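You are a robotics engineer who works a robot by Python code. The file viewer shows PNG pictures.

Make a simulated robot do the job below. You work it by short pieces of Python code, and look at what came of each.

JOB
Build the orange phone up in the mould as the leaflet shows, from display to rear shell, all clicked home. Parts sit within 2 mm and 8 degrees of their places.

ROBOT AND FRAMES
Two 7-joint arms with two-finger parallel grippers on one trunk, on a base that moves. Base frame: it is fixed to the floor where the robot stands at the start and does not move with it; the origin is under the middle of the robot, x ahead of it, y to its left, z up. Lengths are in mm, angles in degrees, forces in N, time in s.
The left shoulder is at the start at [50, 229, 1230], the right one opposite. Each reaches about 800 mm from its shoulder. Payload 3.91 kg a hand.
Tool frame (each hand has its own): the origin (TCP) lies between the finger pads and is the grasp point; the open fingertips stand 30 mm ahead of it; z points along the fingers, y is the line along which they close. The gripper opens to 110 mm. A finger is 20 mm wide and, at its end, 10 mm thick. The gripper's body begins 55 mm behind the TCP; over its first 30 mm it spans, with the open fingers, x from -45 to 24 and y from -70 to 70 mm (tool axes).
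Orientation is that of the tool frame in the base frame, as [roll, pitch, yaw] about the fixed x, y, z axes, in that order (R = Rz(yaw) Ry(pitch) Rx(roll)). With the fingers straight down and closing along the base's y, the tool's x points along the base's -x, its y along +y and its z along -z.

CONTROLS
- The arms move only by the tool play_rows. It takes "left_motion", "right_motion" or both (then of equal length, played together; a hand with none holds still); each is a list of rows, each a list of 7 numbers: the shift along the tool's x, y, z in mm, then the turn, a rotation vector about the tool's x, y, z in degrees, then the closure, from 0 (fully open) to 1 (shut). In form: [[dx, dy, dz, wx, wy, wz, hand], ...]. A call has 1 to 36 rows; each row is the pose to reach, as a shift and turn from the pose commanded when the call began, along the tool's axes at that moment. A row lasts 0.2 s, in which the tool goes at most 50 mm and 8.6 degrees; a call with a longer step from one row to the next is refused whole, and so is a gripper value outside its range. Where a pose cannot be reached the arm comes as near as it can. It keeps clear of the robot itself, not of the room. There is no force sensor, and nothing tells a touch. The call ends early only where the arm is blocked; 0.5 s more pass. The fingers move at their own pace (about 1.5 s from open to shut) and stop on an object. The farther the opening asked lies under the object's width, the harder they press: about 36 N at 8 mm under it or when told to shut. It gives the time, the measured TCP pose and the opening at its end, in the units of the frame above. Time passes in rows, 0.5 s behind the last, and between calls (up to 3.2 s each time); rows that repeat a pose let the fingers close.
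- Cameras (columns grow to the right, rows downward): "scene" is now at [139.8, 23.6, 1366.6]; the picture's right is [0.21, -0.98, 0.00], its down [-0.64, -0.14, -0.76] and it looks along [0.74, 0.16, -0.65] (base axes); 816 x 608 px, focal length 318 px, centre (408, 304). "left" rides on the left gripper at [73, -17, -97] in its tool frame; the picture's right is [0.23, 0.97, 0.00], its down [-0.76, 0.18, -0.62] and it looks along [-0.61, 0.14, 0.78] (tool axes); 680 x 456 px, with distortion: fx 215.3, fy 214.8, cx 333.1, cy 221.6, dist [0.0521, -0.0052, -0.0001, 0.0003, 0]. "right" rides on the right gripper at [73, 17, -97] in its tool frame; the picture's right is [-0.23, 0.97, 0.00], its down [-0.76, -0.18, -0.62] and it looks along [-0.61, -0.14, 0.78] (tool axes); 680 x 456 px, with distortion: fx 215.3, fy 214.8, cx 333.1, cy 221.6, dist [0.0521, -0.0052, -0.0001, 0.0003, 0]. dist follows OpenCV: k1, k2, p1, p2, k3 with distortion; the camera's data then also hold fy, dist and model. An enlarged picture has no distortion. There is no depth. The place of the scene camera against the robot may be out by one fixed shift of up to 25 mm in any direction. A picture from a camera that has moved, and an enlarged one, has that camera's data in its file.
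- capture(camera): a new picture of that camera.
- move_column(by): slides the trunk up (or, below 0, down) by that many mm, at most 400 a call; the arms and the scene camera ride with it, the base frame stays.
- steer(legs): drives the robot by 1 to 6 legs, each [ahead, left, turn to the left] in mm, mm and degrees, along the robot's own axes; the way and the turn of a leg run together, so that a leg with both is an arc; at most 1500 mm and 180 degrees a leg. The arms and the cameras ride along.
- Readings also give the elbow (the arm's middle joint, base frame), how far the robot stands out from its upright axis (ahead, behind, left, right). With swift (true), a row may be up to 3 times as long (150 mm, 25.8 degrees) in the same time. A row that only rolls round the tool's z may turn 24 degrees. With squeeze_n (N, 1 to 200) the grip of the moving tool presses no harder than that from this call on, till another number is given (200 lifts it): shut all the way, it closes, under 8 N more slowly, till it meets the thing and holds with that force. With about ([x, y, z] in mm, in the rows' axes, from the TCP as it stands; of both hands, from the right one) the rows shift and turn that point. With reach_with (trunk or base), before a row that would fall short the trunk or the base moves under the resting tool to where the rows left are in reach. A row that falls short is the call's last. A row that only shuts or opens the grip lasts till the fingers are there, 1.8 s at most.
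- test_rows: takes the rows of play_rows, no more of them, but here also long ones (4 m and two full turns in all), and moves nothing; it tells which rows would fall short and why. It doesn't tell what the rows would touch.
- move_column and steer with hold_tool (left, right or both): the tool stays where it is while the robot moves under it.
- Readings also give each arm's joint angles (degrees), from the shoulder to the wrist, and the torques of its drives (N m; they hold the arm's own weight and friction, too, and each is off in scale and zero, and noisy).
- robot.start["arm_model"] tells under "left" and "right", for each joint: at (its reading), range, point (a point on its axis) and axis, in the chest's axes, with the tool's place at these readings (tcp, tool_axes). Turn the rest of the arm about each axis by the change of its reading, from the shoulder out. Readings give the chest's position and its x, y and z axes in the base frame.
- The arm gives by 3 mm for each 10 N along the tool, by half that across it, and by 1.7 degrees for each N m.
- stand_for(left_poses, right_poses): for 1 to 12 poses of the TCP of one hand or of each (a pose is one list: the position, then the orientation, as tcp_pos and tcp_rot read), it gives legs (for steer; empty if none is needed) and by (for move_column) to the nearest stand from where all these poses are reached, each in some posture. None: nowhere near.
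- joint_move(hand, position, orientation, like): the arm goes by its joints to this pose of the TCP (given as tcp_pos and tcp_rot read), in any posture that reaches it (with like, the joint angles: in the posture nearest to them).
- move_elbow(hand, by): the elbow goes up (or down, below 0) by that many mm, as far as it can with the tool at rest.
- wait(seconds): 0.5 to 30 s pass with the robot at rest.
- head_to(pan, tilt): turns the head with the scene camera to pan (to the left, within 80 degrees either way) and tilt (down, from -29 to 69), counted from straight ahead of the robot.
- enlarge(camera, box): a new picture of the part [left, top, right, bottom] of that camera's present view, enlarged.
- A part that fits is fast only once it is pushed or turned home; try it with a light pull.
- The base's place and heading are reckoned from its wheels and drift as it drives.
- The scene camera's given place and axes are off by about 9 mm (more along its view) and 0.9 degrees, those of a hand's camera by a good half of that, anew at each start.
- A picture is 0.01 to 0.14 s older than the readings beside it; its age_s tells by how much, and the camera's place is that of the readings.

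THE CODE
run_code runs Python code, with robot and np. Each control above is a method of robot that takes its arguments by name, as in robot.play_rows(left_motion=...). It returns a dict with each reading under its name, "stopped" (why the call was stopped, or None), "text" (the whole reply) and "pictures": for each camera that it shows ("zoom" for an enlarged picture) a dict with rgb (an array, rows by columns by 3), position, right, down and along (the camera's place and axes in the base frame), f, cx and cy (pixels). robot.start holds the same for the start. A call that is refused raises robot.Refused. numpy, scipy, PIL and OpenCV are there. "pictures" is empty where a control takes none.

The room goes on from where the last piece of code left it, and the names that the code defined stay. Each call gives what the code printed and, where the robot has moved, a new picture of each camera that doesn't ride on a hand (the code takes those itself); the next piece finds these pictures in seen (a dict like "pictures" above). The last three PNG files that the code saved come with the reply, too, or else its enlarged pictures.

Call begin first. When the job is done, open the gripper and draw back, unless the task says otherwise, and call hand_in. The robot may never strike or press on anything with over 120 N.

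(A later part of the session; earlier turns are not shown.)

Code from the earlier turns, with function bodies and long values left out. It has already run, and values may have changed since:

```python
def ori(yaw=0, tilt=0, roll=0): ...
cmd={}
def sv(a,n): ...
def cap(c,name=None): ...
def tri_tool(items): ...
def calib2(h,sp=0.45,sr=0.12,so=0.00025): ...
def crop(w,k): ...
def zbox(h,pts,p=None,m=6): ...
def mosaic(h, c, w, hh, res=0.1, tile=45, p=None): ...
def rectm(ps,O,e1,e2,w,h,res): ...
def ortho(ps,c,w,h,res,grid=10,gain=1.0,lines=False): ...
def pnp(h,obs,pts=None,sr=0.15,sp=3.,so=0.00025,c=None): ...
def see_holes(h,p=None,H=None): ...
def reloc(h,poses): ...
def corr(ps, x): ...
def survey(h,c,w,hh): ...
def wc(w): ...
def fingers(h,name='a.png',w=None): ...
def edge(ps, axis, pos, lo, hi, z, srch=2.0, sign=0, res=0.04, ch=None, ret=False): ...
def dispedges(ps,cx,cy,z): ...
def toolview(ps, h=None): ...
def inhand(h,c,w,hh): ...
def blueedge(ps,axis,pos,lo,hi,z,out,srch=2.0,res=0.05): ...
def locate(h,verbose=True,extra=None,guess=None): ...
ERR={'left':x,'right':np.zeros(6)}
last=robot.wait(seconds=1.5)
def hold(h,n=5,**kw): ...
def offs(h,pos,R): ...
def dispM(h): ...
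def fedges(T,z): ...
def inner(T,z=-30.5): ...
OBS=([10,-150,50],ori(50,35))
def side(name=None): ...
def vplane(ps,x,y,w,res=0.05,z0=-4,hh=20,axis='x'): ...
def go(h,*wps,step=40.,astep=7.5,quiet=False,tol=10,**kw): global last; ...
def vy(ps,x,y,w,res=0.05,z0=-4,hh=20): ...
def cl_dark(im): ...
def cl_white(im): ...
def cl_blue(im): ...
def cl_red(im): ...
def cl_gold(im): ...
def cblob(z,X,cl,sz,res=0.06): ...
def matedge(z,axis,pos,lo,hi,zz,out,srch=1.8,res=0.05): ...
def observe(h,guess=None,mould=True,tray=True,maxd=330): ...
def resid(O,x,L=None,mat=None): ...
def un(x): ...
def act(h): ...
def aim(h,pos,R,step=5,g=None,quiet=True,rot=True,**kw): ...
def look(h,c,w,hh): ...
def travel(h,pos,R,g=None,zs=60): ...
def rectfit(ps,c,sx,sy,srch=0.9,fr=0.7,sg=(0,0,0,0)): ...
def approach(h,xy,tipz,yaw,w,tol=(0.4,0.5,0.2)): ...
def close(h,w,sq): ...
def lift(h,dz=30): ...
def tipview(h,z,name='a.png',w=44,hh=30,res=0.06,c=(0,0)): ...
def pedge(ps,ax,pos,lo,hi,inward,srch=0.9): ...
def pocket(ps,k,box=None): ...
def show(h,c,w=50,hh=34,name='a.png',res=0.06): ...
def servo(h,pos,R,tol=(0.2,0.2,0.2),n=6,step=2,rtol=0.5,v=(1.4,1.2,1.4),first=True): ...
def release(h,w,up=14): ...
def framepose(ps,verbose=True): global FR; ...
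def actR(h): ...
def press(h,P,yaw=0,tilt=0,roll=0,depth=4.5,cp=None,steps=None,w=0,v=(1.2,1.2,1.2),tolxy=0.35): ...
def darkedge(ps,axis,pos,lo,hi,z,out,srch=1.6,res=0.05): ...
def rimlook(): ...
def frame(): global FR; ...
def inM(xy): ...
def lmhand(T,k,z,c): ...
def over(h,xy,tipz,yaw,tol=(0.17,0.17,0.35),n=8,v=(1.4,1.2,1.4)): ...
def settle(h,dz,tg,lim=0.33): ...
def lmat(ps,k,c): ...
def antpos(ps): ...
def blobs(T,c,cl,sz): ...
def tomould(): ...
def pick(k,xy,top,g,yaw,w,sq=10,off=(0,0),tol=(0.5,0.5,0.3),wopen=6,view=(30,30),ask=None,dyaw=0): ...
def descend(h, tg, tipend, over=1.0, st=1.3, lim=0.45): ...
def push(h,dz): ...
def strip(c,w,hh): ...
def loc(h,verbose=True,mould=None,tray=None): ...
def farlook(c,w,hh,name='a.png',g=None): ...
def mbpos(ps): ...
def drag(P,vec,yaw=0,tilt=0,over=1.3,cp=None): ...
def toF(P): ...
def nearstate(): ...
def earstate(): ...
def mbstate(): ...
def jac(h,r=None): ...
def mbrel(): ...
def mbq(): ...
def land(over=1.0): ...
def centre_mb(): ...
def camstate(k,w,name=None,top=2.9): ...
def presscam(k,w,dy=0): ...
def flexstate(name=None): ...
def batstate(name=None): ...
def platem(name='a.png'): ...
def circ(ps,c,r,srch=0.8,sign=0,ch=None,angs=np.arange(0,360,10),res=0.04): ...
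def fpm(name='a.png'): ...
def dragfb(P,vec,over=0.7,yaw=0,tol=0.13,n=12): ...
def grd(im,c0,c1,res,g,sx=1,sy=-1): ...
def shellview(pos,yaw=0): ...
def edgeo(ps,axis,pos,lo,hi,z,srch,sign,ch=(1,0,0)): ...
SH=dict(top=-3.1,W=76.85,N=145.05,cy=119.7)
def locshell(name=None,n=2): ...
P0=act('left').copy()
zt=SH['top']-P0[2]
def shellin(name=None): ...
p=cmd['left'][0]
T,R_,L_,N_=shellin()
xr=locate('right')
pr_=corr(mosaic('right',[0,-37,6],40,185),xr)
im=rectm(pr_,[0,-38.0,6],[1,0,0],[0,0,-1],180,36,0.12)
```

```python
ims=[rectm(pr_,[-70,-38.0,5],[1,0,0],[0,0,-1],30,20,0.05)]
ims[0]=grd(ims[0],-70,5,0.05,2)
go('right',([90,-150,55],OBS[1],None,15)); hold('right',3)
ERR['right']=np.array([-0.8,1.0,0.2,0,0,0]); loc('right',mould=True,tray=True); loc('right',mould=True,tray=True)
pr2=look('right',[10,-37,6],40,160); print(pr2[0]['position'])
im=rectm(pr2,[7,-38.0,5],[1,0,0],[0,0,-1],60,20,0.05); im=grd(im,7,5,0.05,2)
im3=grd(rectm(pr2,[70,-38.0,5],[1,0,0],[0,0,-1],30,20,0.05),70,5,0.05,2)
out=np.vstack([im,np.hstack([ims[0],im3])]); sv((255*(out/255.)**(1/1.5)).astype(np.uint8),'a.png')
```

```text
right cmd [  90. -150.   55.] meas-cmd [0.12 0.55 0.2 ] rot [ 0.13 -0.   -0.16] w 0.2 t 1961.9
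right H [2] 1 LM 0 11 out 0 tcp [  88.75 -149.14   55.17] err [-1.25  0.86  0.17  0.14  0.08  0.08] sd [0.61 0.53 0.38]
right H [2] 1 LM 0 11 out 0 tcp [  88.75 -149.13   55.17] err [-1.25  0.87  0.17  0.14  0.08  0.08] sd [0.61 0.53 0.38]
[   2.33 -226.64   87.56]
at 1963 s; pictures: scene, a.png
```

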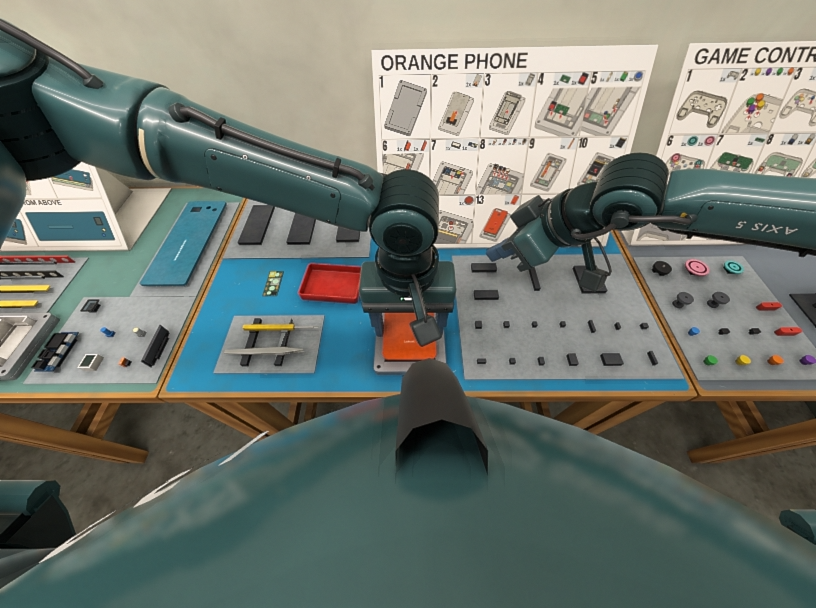

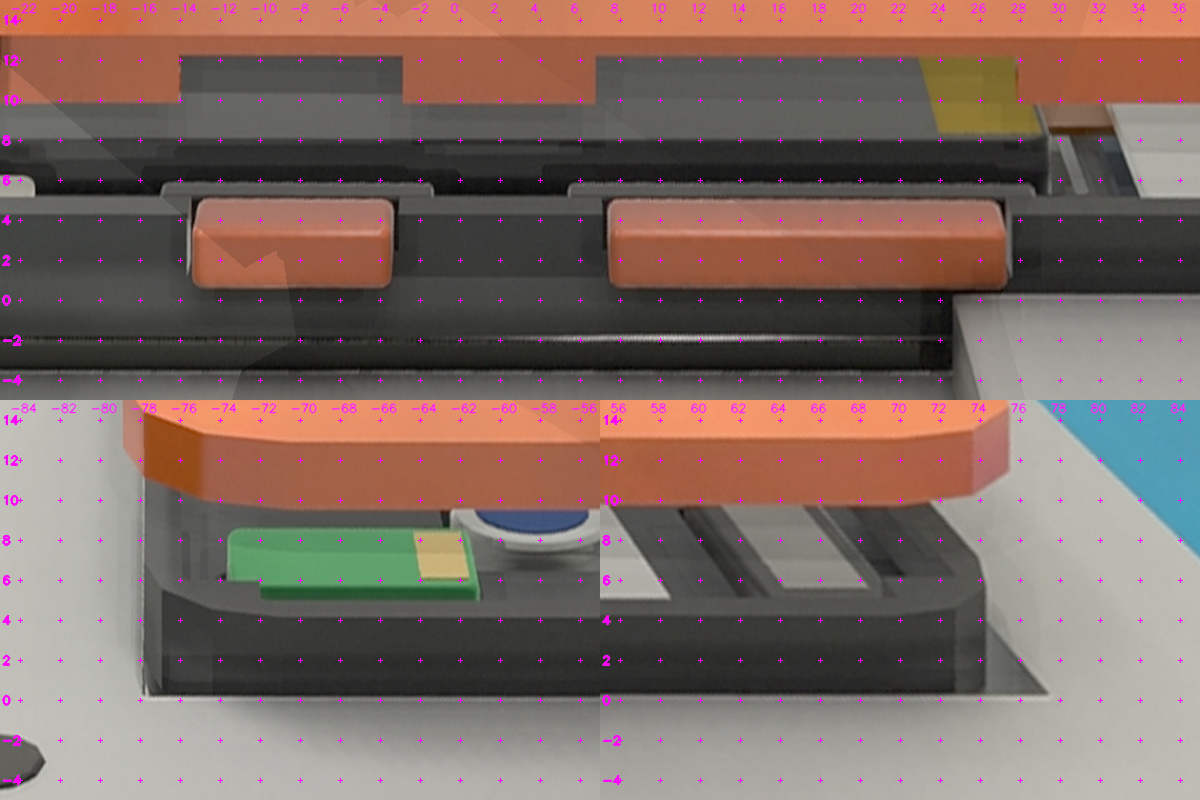

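```python
tgs=np.array([-32.65,0.5])
def ldown(dz,st=0.6,d=(0,0)):
    go('left',(cmd['left'][0]+[d[0],d[1],-dz],None,None,st),(None,),(None,),quiet=True); ERR['left']=locate('left',verbose=False); a=act('left')
    print('off',a[:2]-tgs,'z',round(a[2],2),'top',round(a[2]-26.45,2),'err',ERR['left'],'w',last['left_grip_width'],'tq',last['left_joint torques'][:4])
def sideview(name='a.png'):
    loc('right',mould=True,tray=True,verbose=False); ps=look('right',[10,-37,4],30,160)
    a=grd(rectm(ps,[40,-38.0,4],[1,0,0],[0,0,-1],84,16,0.06),40,4,0.06,2); b=grd(rectm(ps,[-40,-38.0,4],[1,0,0],[0,0,-1],84,16,0.06),-40,4,0.06,2)
    sv((255*(np.vstack([a,b])/255.)**(1/1.5)).astype(np.uint8),name)
ldown(2.5,0.8); ldown(2.3,0.6)
sideview()
ps=look('left',[-72,0,5],100,30); sv(ortho(ps,[-72,0,5],100,30,0.07,grid=5,gain=1.3),'b.png')
```

```text
off [-0.5   0.47] z 37.24 top 10.79 err [ 0.12  0.1   0.19 -0.01  0.09 -0.11] w 76.3 tq [12.8, 0.76, 5.69, 0.14]
off [-0.45  0.5 ] z 35.08 top 8.63 err [ 0.17  0.13  0.33 -0.02  0.1  -0.1 ] w 76.3 tq [12.73, 0.75, 5.63, 0.23]
at 1965 s; pictures: scene, a.png, b.png
```

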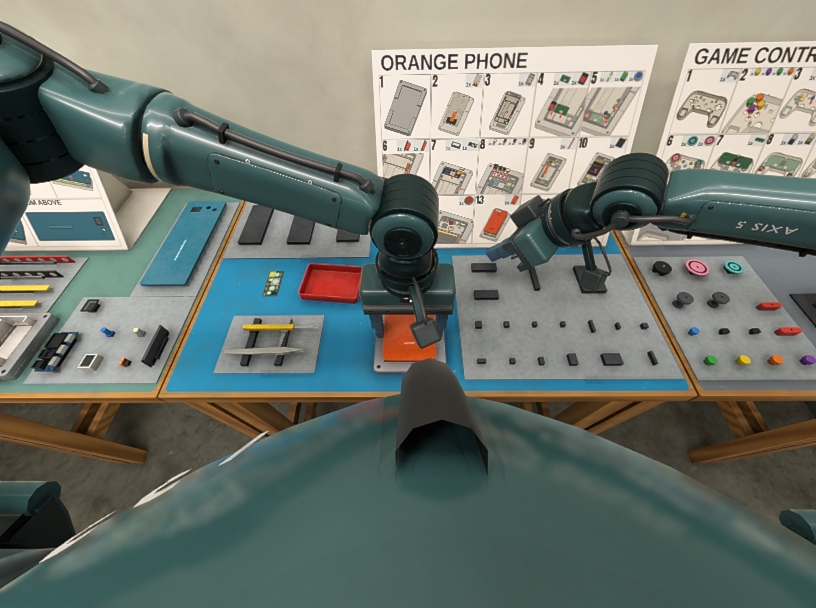

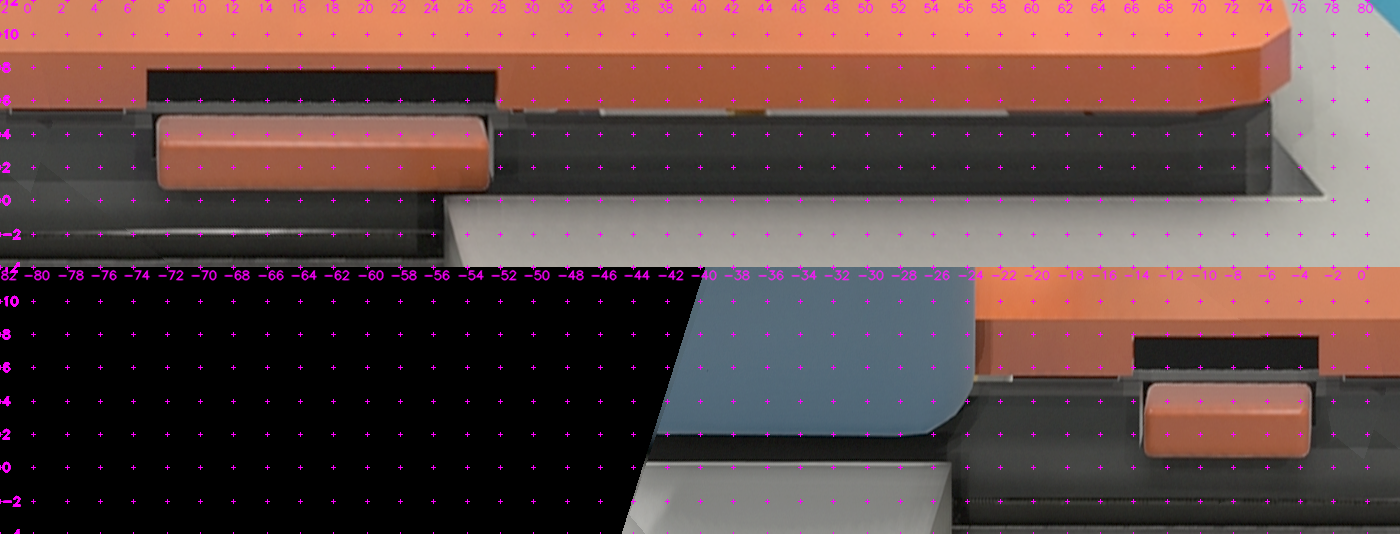

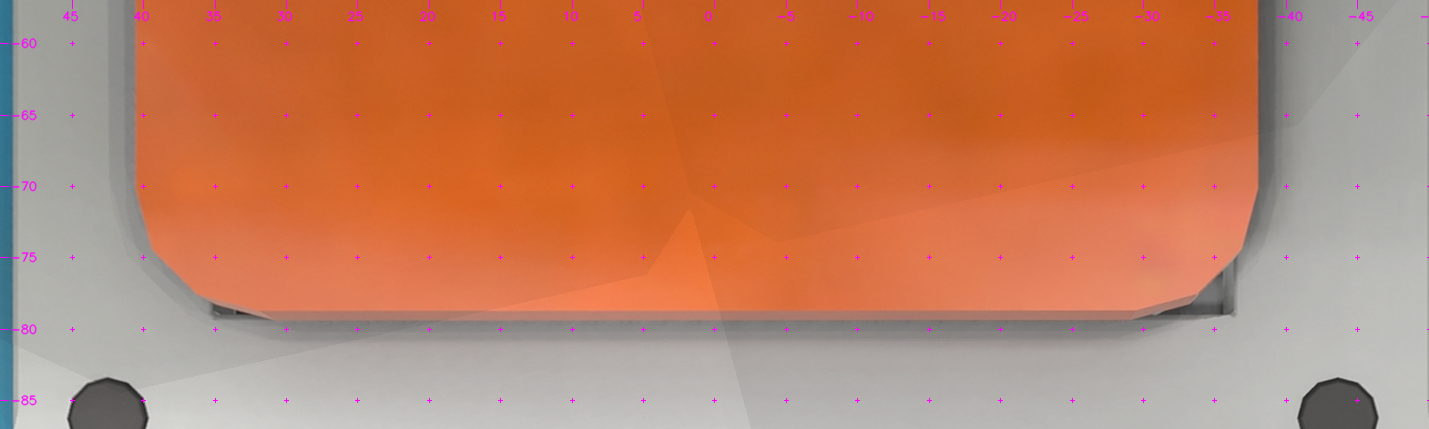

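```python
tgs=np.array([-32.97,0.55])
def lservo(z,n=8,tol=(0.15,0.15),v=np.array([1.2,1.2,1.4])):
    c=np.r_[tgs,z]-ERR['left'][:3]
    for i in range(n):
        go('left',(c+v,None,None,2),(None,),(None,),(c,None,None,5),(None,),(None,),(None,),quiet=True)
        ERR['left']=locate('left',verbose=False); d=act('left')-np.r_[tgs,z]; print(d,ERR['left'])
        if np.all(abs(d[:2])<tol): break
        c=c-d*(0.8 if i<2 else 0.5)*[1,1,0.5]
lservo(35.0)
ldown(0.7,0.4)
sideview()
ps=look('left',[-72,0,5],100,30); sv(ortho(ps,[-72,0,5],100,30,0.07,grid=5,gain=1.3),'b.png')
```

```text
[-0.22  0.35 -0.32] [-0.05  0.47  0.01 -0.03  0.07 -0.11]
[ 0.11 -0.15 -0.5 ] [ 0.1   0.26 -0.3  -0.02  0.07 -0.1 ]
off [ 0.12 -0.14] z 33.43 top 6.98 err [ 0.11  0.27 -0.67 -0.03  0.07 -0.1 ] w 76.3 tq [12.62, 0.46, 5.62, 0.11]
at 1970 s; pictures: scene, a.png, b.png
```

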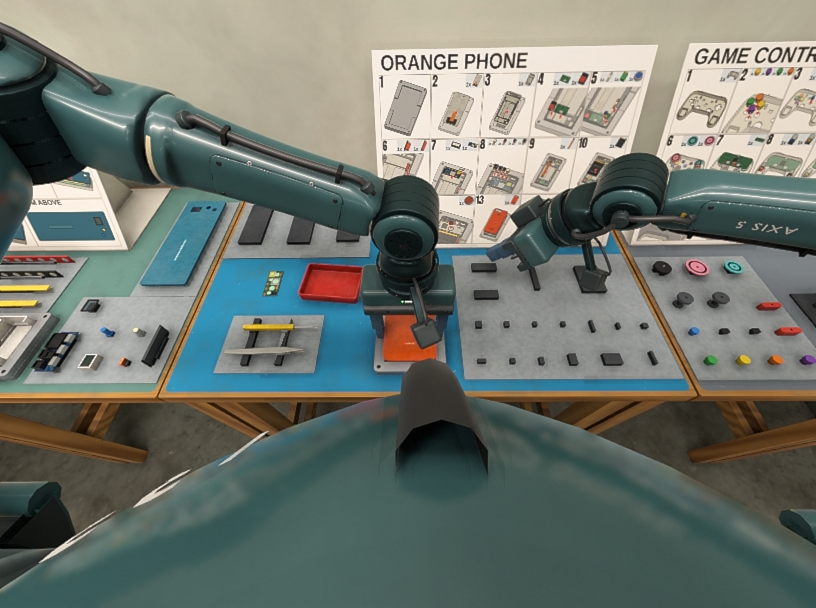

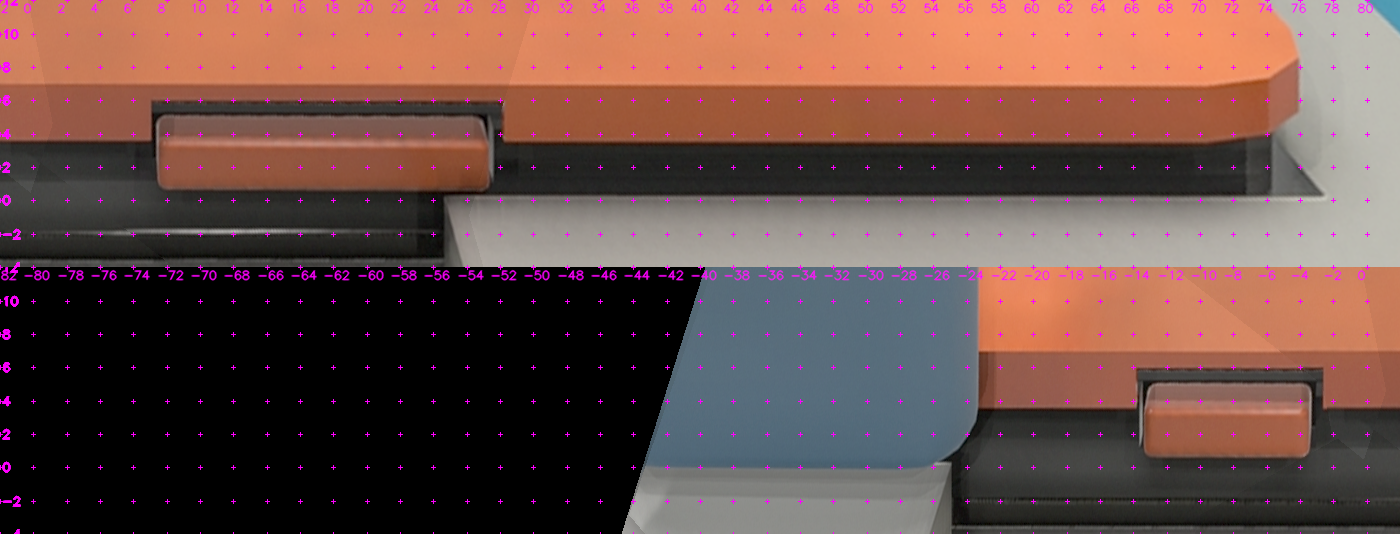

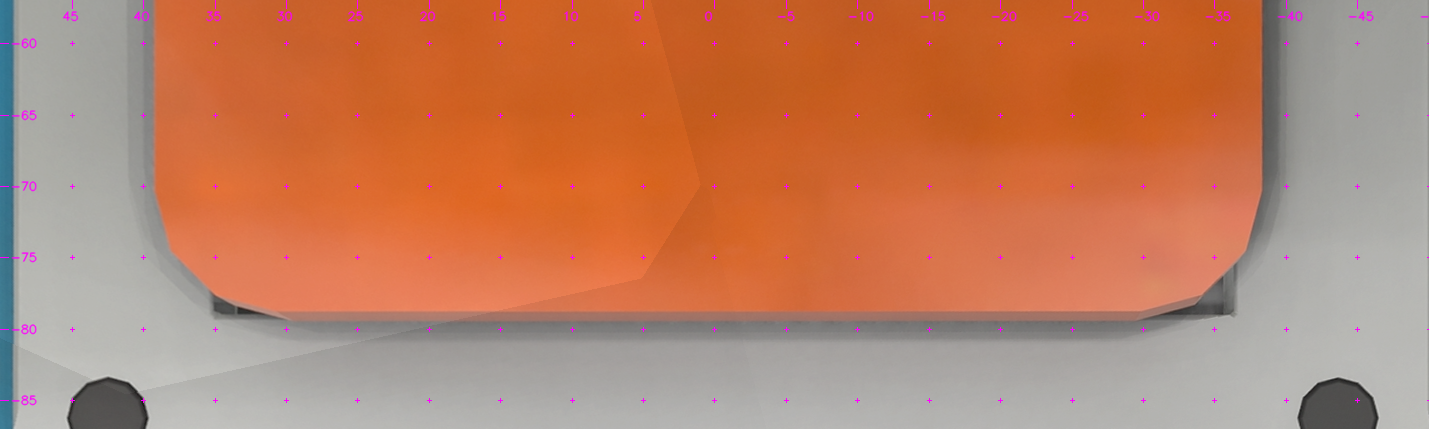

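```python
ldown(0.7,0.35); ldown(0.7,0.35)
sideview()
```

```text
off [ 0.01 -0.17] z 33.43 top 6.98 err [-0.    0.23  0.03 -0.03  0.08 -0.11] w 76.3 tq [12.75, 0.87, 5.65, 0.21]
off [ 0.15 -0.12] z 32.37 top 5.92 err [ 0.14  0.28 -0.33 -0.02  0.08 -0.09] w 76.3 tq [12.58, 0.41, 5.68, 0.24]
at 1971 s; pictures: scene, a.png
```

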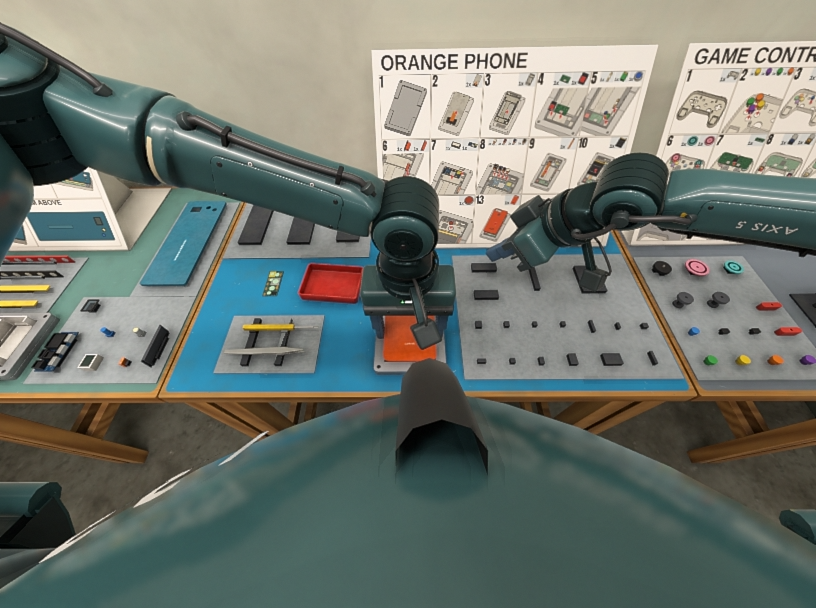

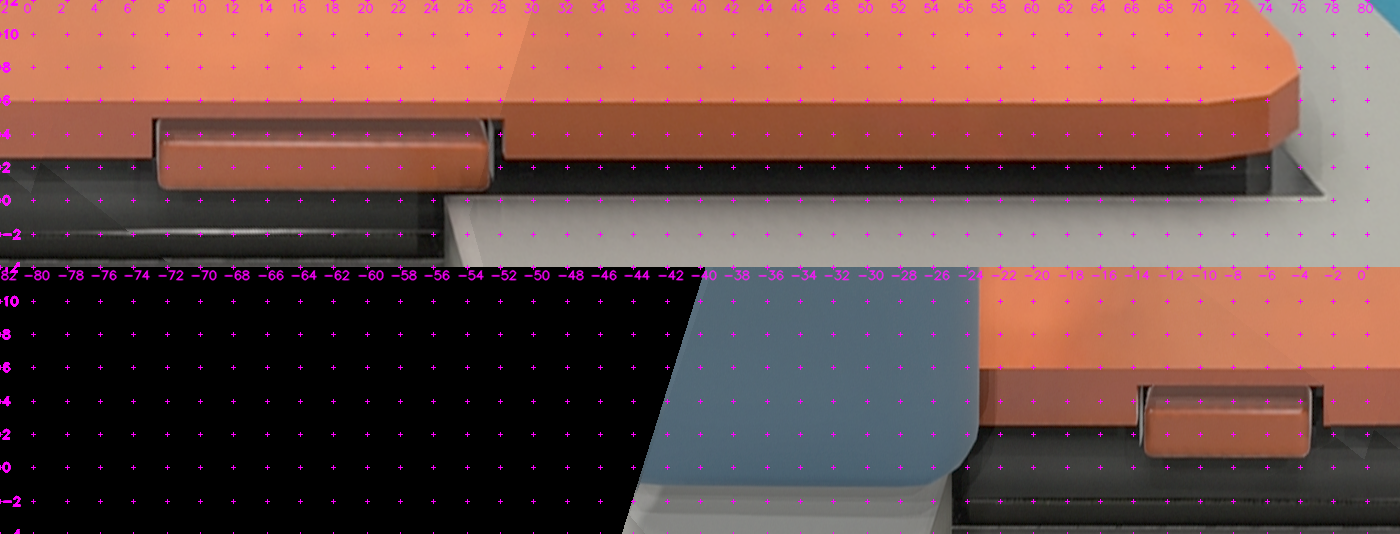

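```python
ldown(0.8,0.4); ldown(0.8,0.4); ldown(0.8,0.4)
sideview()
```

```text
off [-0.01 -0.18] z 32.41 top 5.96 err [-0.01  0.23  0.51 -0.03  0.08 -0.12] w 76.3 tq [12.83, 0.87, 5.66, 0.22]
off [ 0.05 -0.16] z 31.33 top 4.88 err [ 0.04  0.24  0.23 -0.04  0.07 -0.1 ] w 76.3 tq [12.65, 0.48, 5.67, 0.22]
off [ 0.08 -0.2 ] z 31.14 top 4.69 err [ 0.07  0.2   0.84 -0.03  0.03 -0.09] w 76.3 tq [12.28, 0.83, 5.06, 0.48]
at 1974 s; pictures: scene, a.png
```

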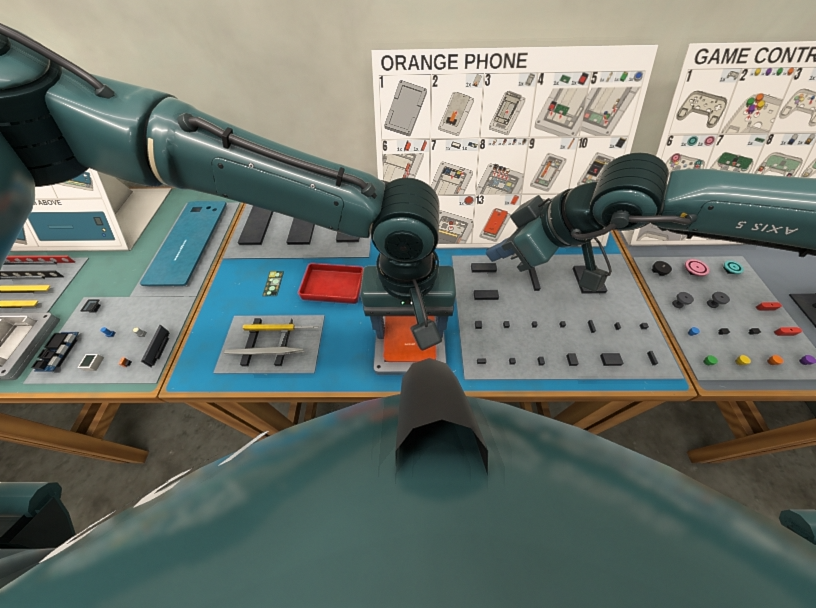

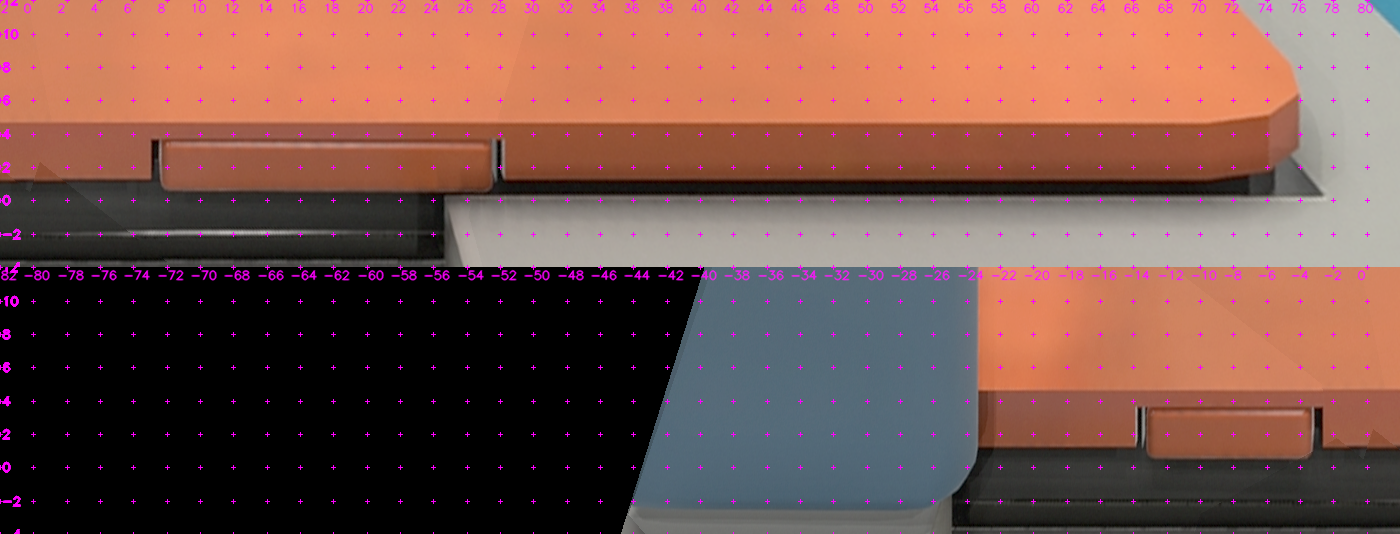

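```python
go('left',(cmd['left'][0]+[0,0,0.5],None,None,0.5),quiet=True)
release('left',84,up=25)
ERR['left']=locate('left')
press('left',[0,0.4,4.6],steps=[0.8,3,6,9],tolxy=1.0)
sideview()
```

```text
opened 84.2
left holes [0, 1] edges 12 err [ 0.36  0.1  -0.13 -0.02  0.05 -0.09] sd [0.06 0.22 0.07 0.17 0.05 0.02] cost 0.5 -> tcp [-32.6    0.24  55.67]
servo [ 0.13  0.28  0.64 -0.04] [-0.2  -0.13 -0.48 -0.04] err [ 0.19  0.16 -0.46]
  over 0.8 contact [-0.13  0.33  4.33] tq [12.15, 0.4, 5.18]
  over 3 contact [-0.09  0.29  4.23] tq [10.88, 0.03, 4.19]
  over 6 contact [-0.05  0.16  4.1 ] tq [8.48, -0.5, 2.67]
  over 9 contact [ 0.06 -0.04  3.97] tq [6.24, -0.89, 1.12]
at 1991 s; pictures: scene, a.png
```

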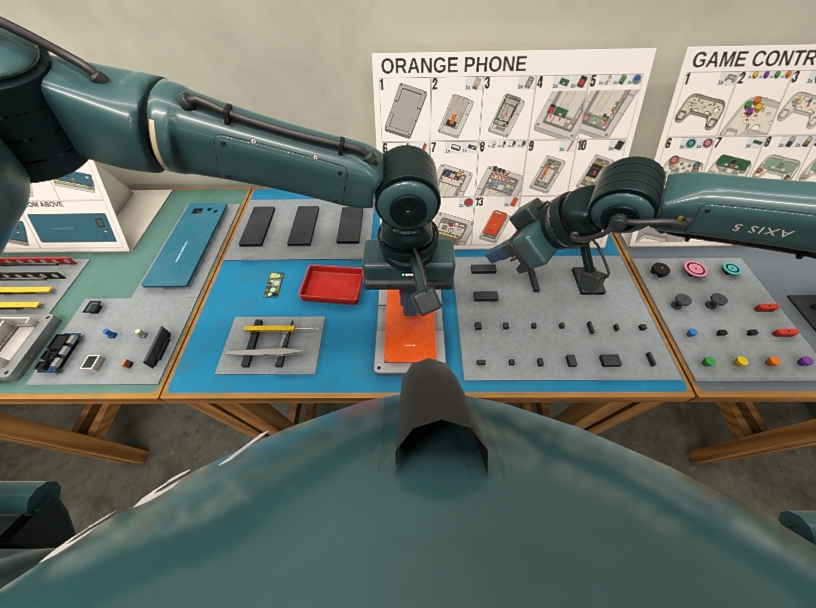

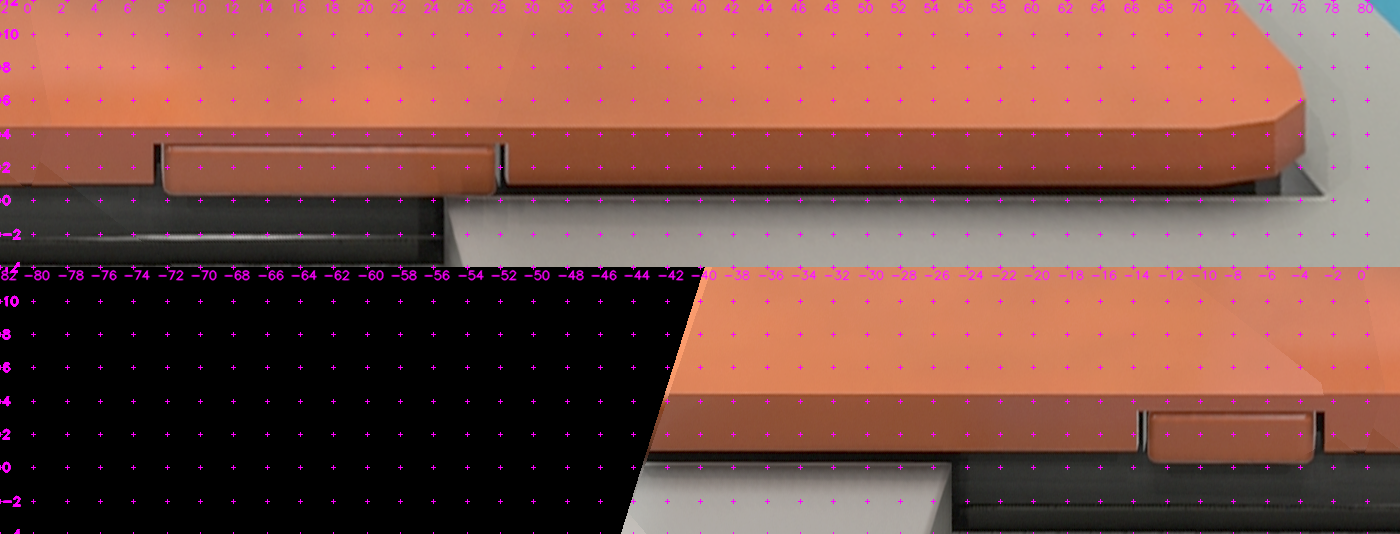

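```python
for P in ([-60,22,4.5],[-60,-22,4.5],[62,-22,4.5],[46,23,4.5]):
    press('left',P,steps=[1,4,7],tolxy=1.2)
sideview()
```

```text
servo [ 0.25 -0.42  0.25 -0.06] err [ 0.48  1.01 -0.18]
  over 1 contact [-59.79  20.93   4.37] tq [11.34, 0.26, 5.03]
  over 4 contact [-59.78  20.89   4.14] tq [9.96, 0.09, 3.83]
  over 7 contact [-59.75  20.87   3.92] tq [7.95, -0.4, 2.29]
servo [ 0.38  0.33 -0.18  0.  ] err [ 0.6   0.58 -0.53]
  over 1 contact [-60.39 -21.61   4.05] tq [11.35, 0.53, 5.05]
  over 4 contact [-60.39 -21.64   3.8 ] tq [10.25, 0.27, 3.87]
  over 7 contact [-60.32 -21.67   3.55] tq [8.5, -0.19, 2.37]
servo [ 0.    0.46 -0.63  0.1 ] [-0.02  0.1   0.08  0.  ] err [-0.23  0.11 -0.31]
  over 1 contact [ 62.03 -21.95   4.32] tq [14.62, 0.52, 5.86]
  over 4 contact [ 62.06 -22.02   3.98] tq [12.28, 0.06, 4.39]
  over 7 contact [ 62.16 -22.04   3.77] tq [9.44, -0.34, 3.13]
servo [-0.57  0.44 -0.28 -0.03] err [-0.25  0.02 -0.42]
  over 1 contact [45.56 22.75  4.43] tq [12.89, 0.55, 5.34]
  over 4 contact [45.73 22.65  4.24] tq [10.47, -0.25, 3.78]
  over 7 contact [45.82 22.58  4.12] tq [7.83, -0.74, 2.37]
at 2034 s; pictures: scene, a.png
```

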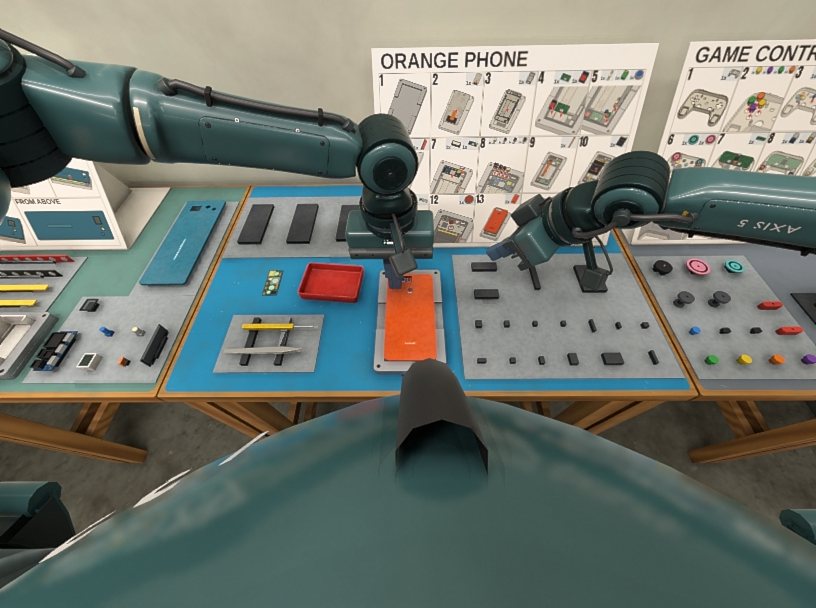

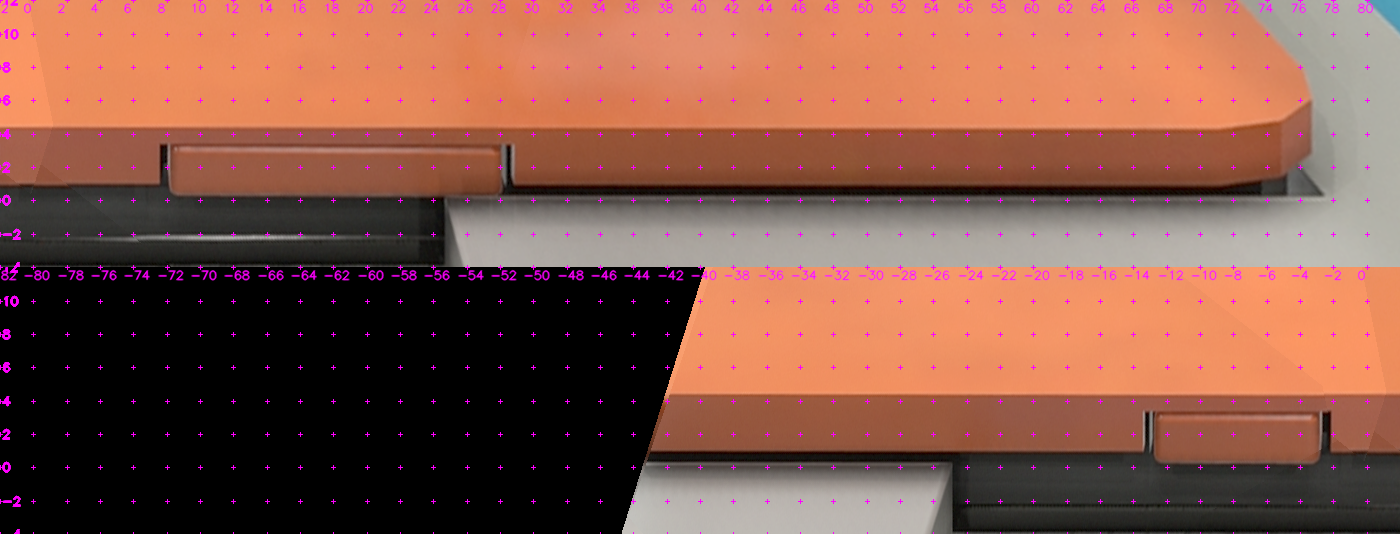

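```python
travel('left',np.array([-33,0,45])-ERR['left'][:3],ori(0),wc(84),zs=55); hold('left',4); ERR['left']=locate('left')
ps=look('left',[-58,0,4.5],95,50)
R_=edge(ps,'y',-38.3,-68,-55,4.5,1.5,1,ch=(1,0,-1)); L_=edge(ps,'y',38.3,-68,-55,4.5,1.5,-1,ch=(1,0,-1)); print(R_,L_,(R_+L_)/2,L_-R_)
tgs=np.array([-33,(R_+L_)/2+0.1])
lservo(33.0,tol=(0.8,0.25),n=5)
ldown(max(act('left')[2]-31.6,0.3),0.5)
go('left',(None,None,wc(66)),quiet=True,squeeze_n=22); hold('left',6); print(last['left_grip_width'])
ldown(0,0.5); z0=act('left')[2]
sideview('a.png')
ldown(-1.2,0.4); ldown(-1.0,0.4)
sideview('b.png')
```

```text
left holes [0, 1] edges 11 err [-0.02  0.3   0.22 -0.01  0.15  0.01] sd [0.05 0.19 0.07 0.17 0.05 0.02] cost 0.9 -> tcp [-32.77   0.28  45.64]
-38.64611621129357 37.79283295947984 -0.42664162590686416 76.43894917077341
[ 0.27 -0.29 -0.06] [ 0.25  0.01  0.16 -0.01  0.14  0.02]
[ 0.23  0.31 -0.04] [ 0.42  0.38  0.15 -0.02  0.12  0.03]
[-0.07  0.31 -0.36] [ 0.31  0.63 -0.18 -0.03  0.1   0.03]
[-0.12 -0.21 -0.42] [ 0.23  0.27 -0.34 -0.02  0.11  0.03]
off [-0.13 -0.24] z 31.56 top 5.11 err [ 0.22  0.23 -0.38 -0.03  0.13  0.02] w 83.8 tq [12.72, 0.68, 5.65, 0.2]
76.3
off [-0.16  0.06] z 31.53 top 5.08 err [ 0.18  0.53 -0.41 -0.01  0.14 -0.  ] w 76.3 tq [12.73, 0.9, 5.63, 0.26]
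off [-0.2   0.06] z 31.93 top 5.48 err [ 0.15  0.53 -1.21  0.    0.26  0.01] w 76.3 tq [13.22, 1.29, 6.09, 0.11]
off [-0.25  0.15] z 33.13 top 6.68 err [ 0.1   0.62 -1.   -0.03  0.25  0.01] w 76.3 tq [13.58, 1.24, 6.13, 0.28]
at 2050 s; pictures: scene, a.png, b.png
```

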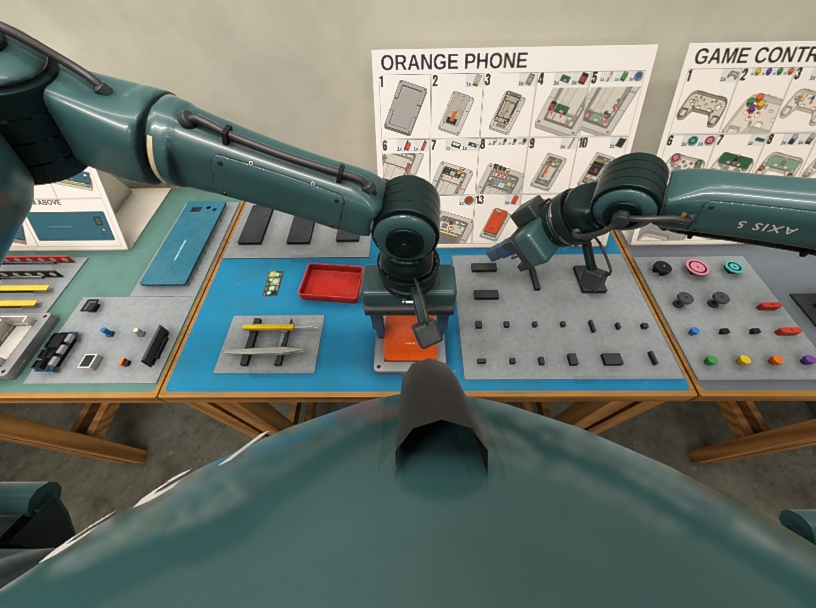

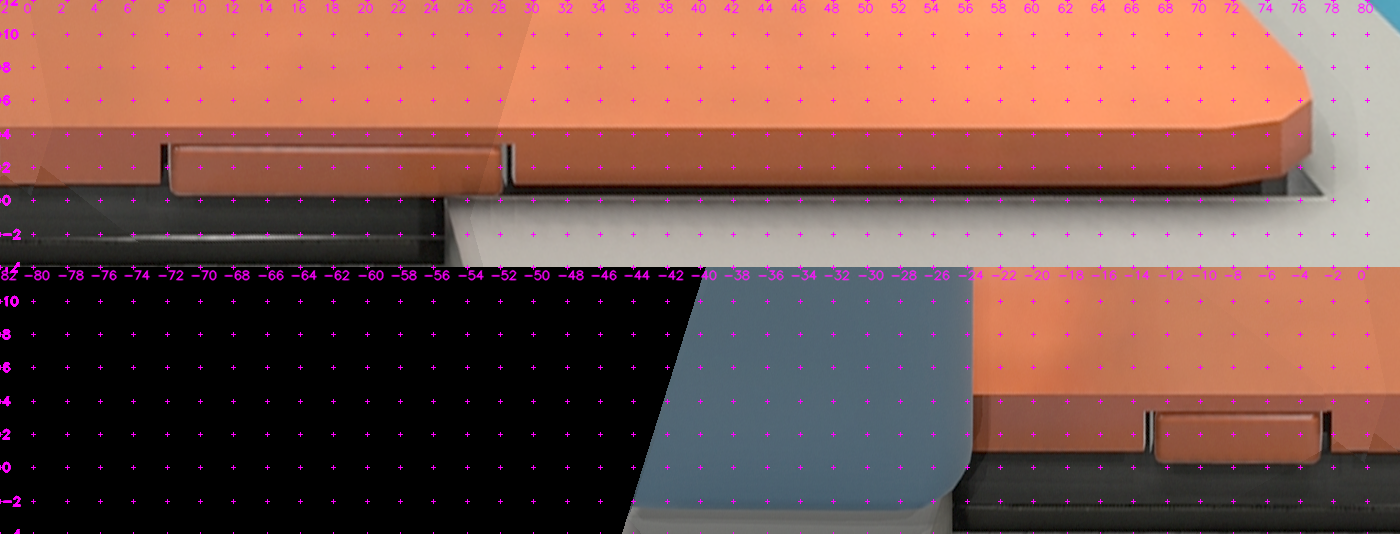

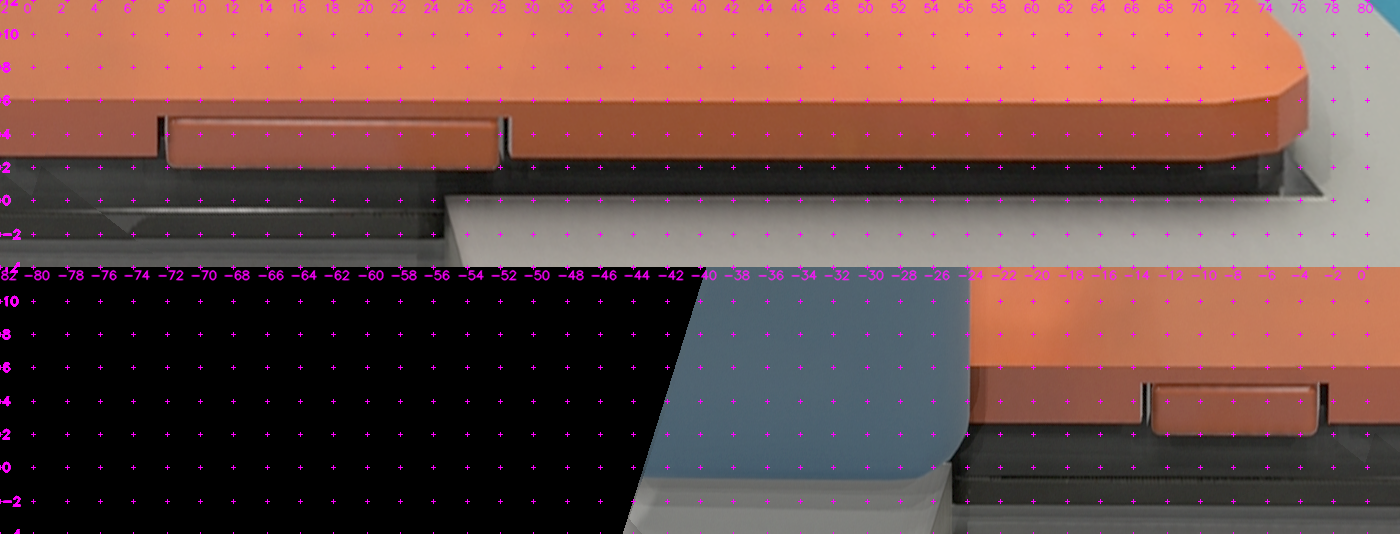

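```python
ldown(1.2,0.4); ldown(1.0,0.4); ldown(0.7,0.35)
release('left',85,up=30)
sideview('a.png')
travel('left',[95,17,110],ori(0),wc(110),zs=110); hold('left',4); ERR['left']=locate('left')
psA=look('left',[42,0,4.5],100,90)
travel('left',[15,17,110],ori(0),wc(110),zs=110); hold('left',4); ERR['left']=locate('left')
psB=look('left',[-42,0,4.5],100,90)
sv(np.vstack([ortho(psA,[45,0,4.5],100,90,0.13,grid=10,gain=1.2),ortho(psB,[-45,0,4.5],100,90,0.13,grid=10,gain=1.2)]),'b.png')
sv(ortho(psA,[58,8,4.5],64,46,0.06,grid=5,gain=1.3),'c.png')
```

```text
off [-0.15  0.2 ] z 32.61 top 6.16 err [ 0.2   0.68 -0.33 -0.02  0.22  0.02] w 76.3 tq [13.03, 0.52, 6.12, 0.13]
off [-0.48  0.21] z 31.67 top 5.22 err [-0.14  0.69 -0.27 -0.02  0.19  0.01] w 76.3 tq [13.41, 1.13, 6.17, 0.8]
off [-0.87  0.21] z 31.54 top 5.09 err [-0.53  0.68  0.3   0.    0.15  0.  ] w 76.3 tq [13.18, 0.5, 5.9, 0.23]
opened 85.3
left holes [2, 3] edges 6 err [-1.58 -0.75  0.39  0.    0.07  0.01] sd [0.35 0.34 0.14 0.17 0.17 0.05] cost 0.9 -> tcp [ 93.42  16.25 110.39]
left holes [2, 3] edges 14 err [-0.77 -0.22  0.62 -0.08  0.11 -0.01] sd [0.2  0.17 0.08 0.08 0.07 0.02] cost 2.2 -> tcp [ 14.23  16.78 110.62]
at 2062 s; pictures: scene, a.png, b.png, c.png
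```

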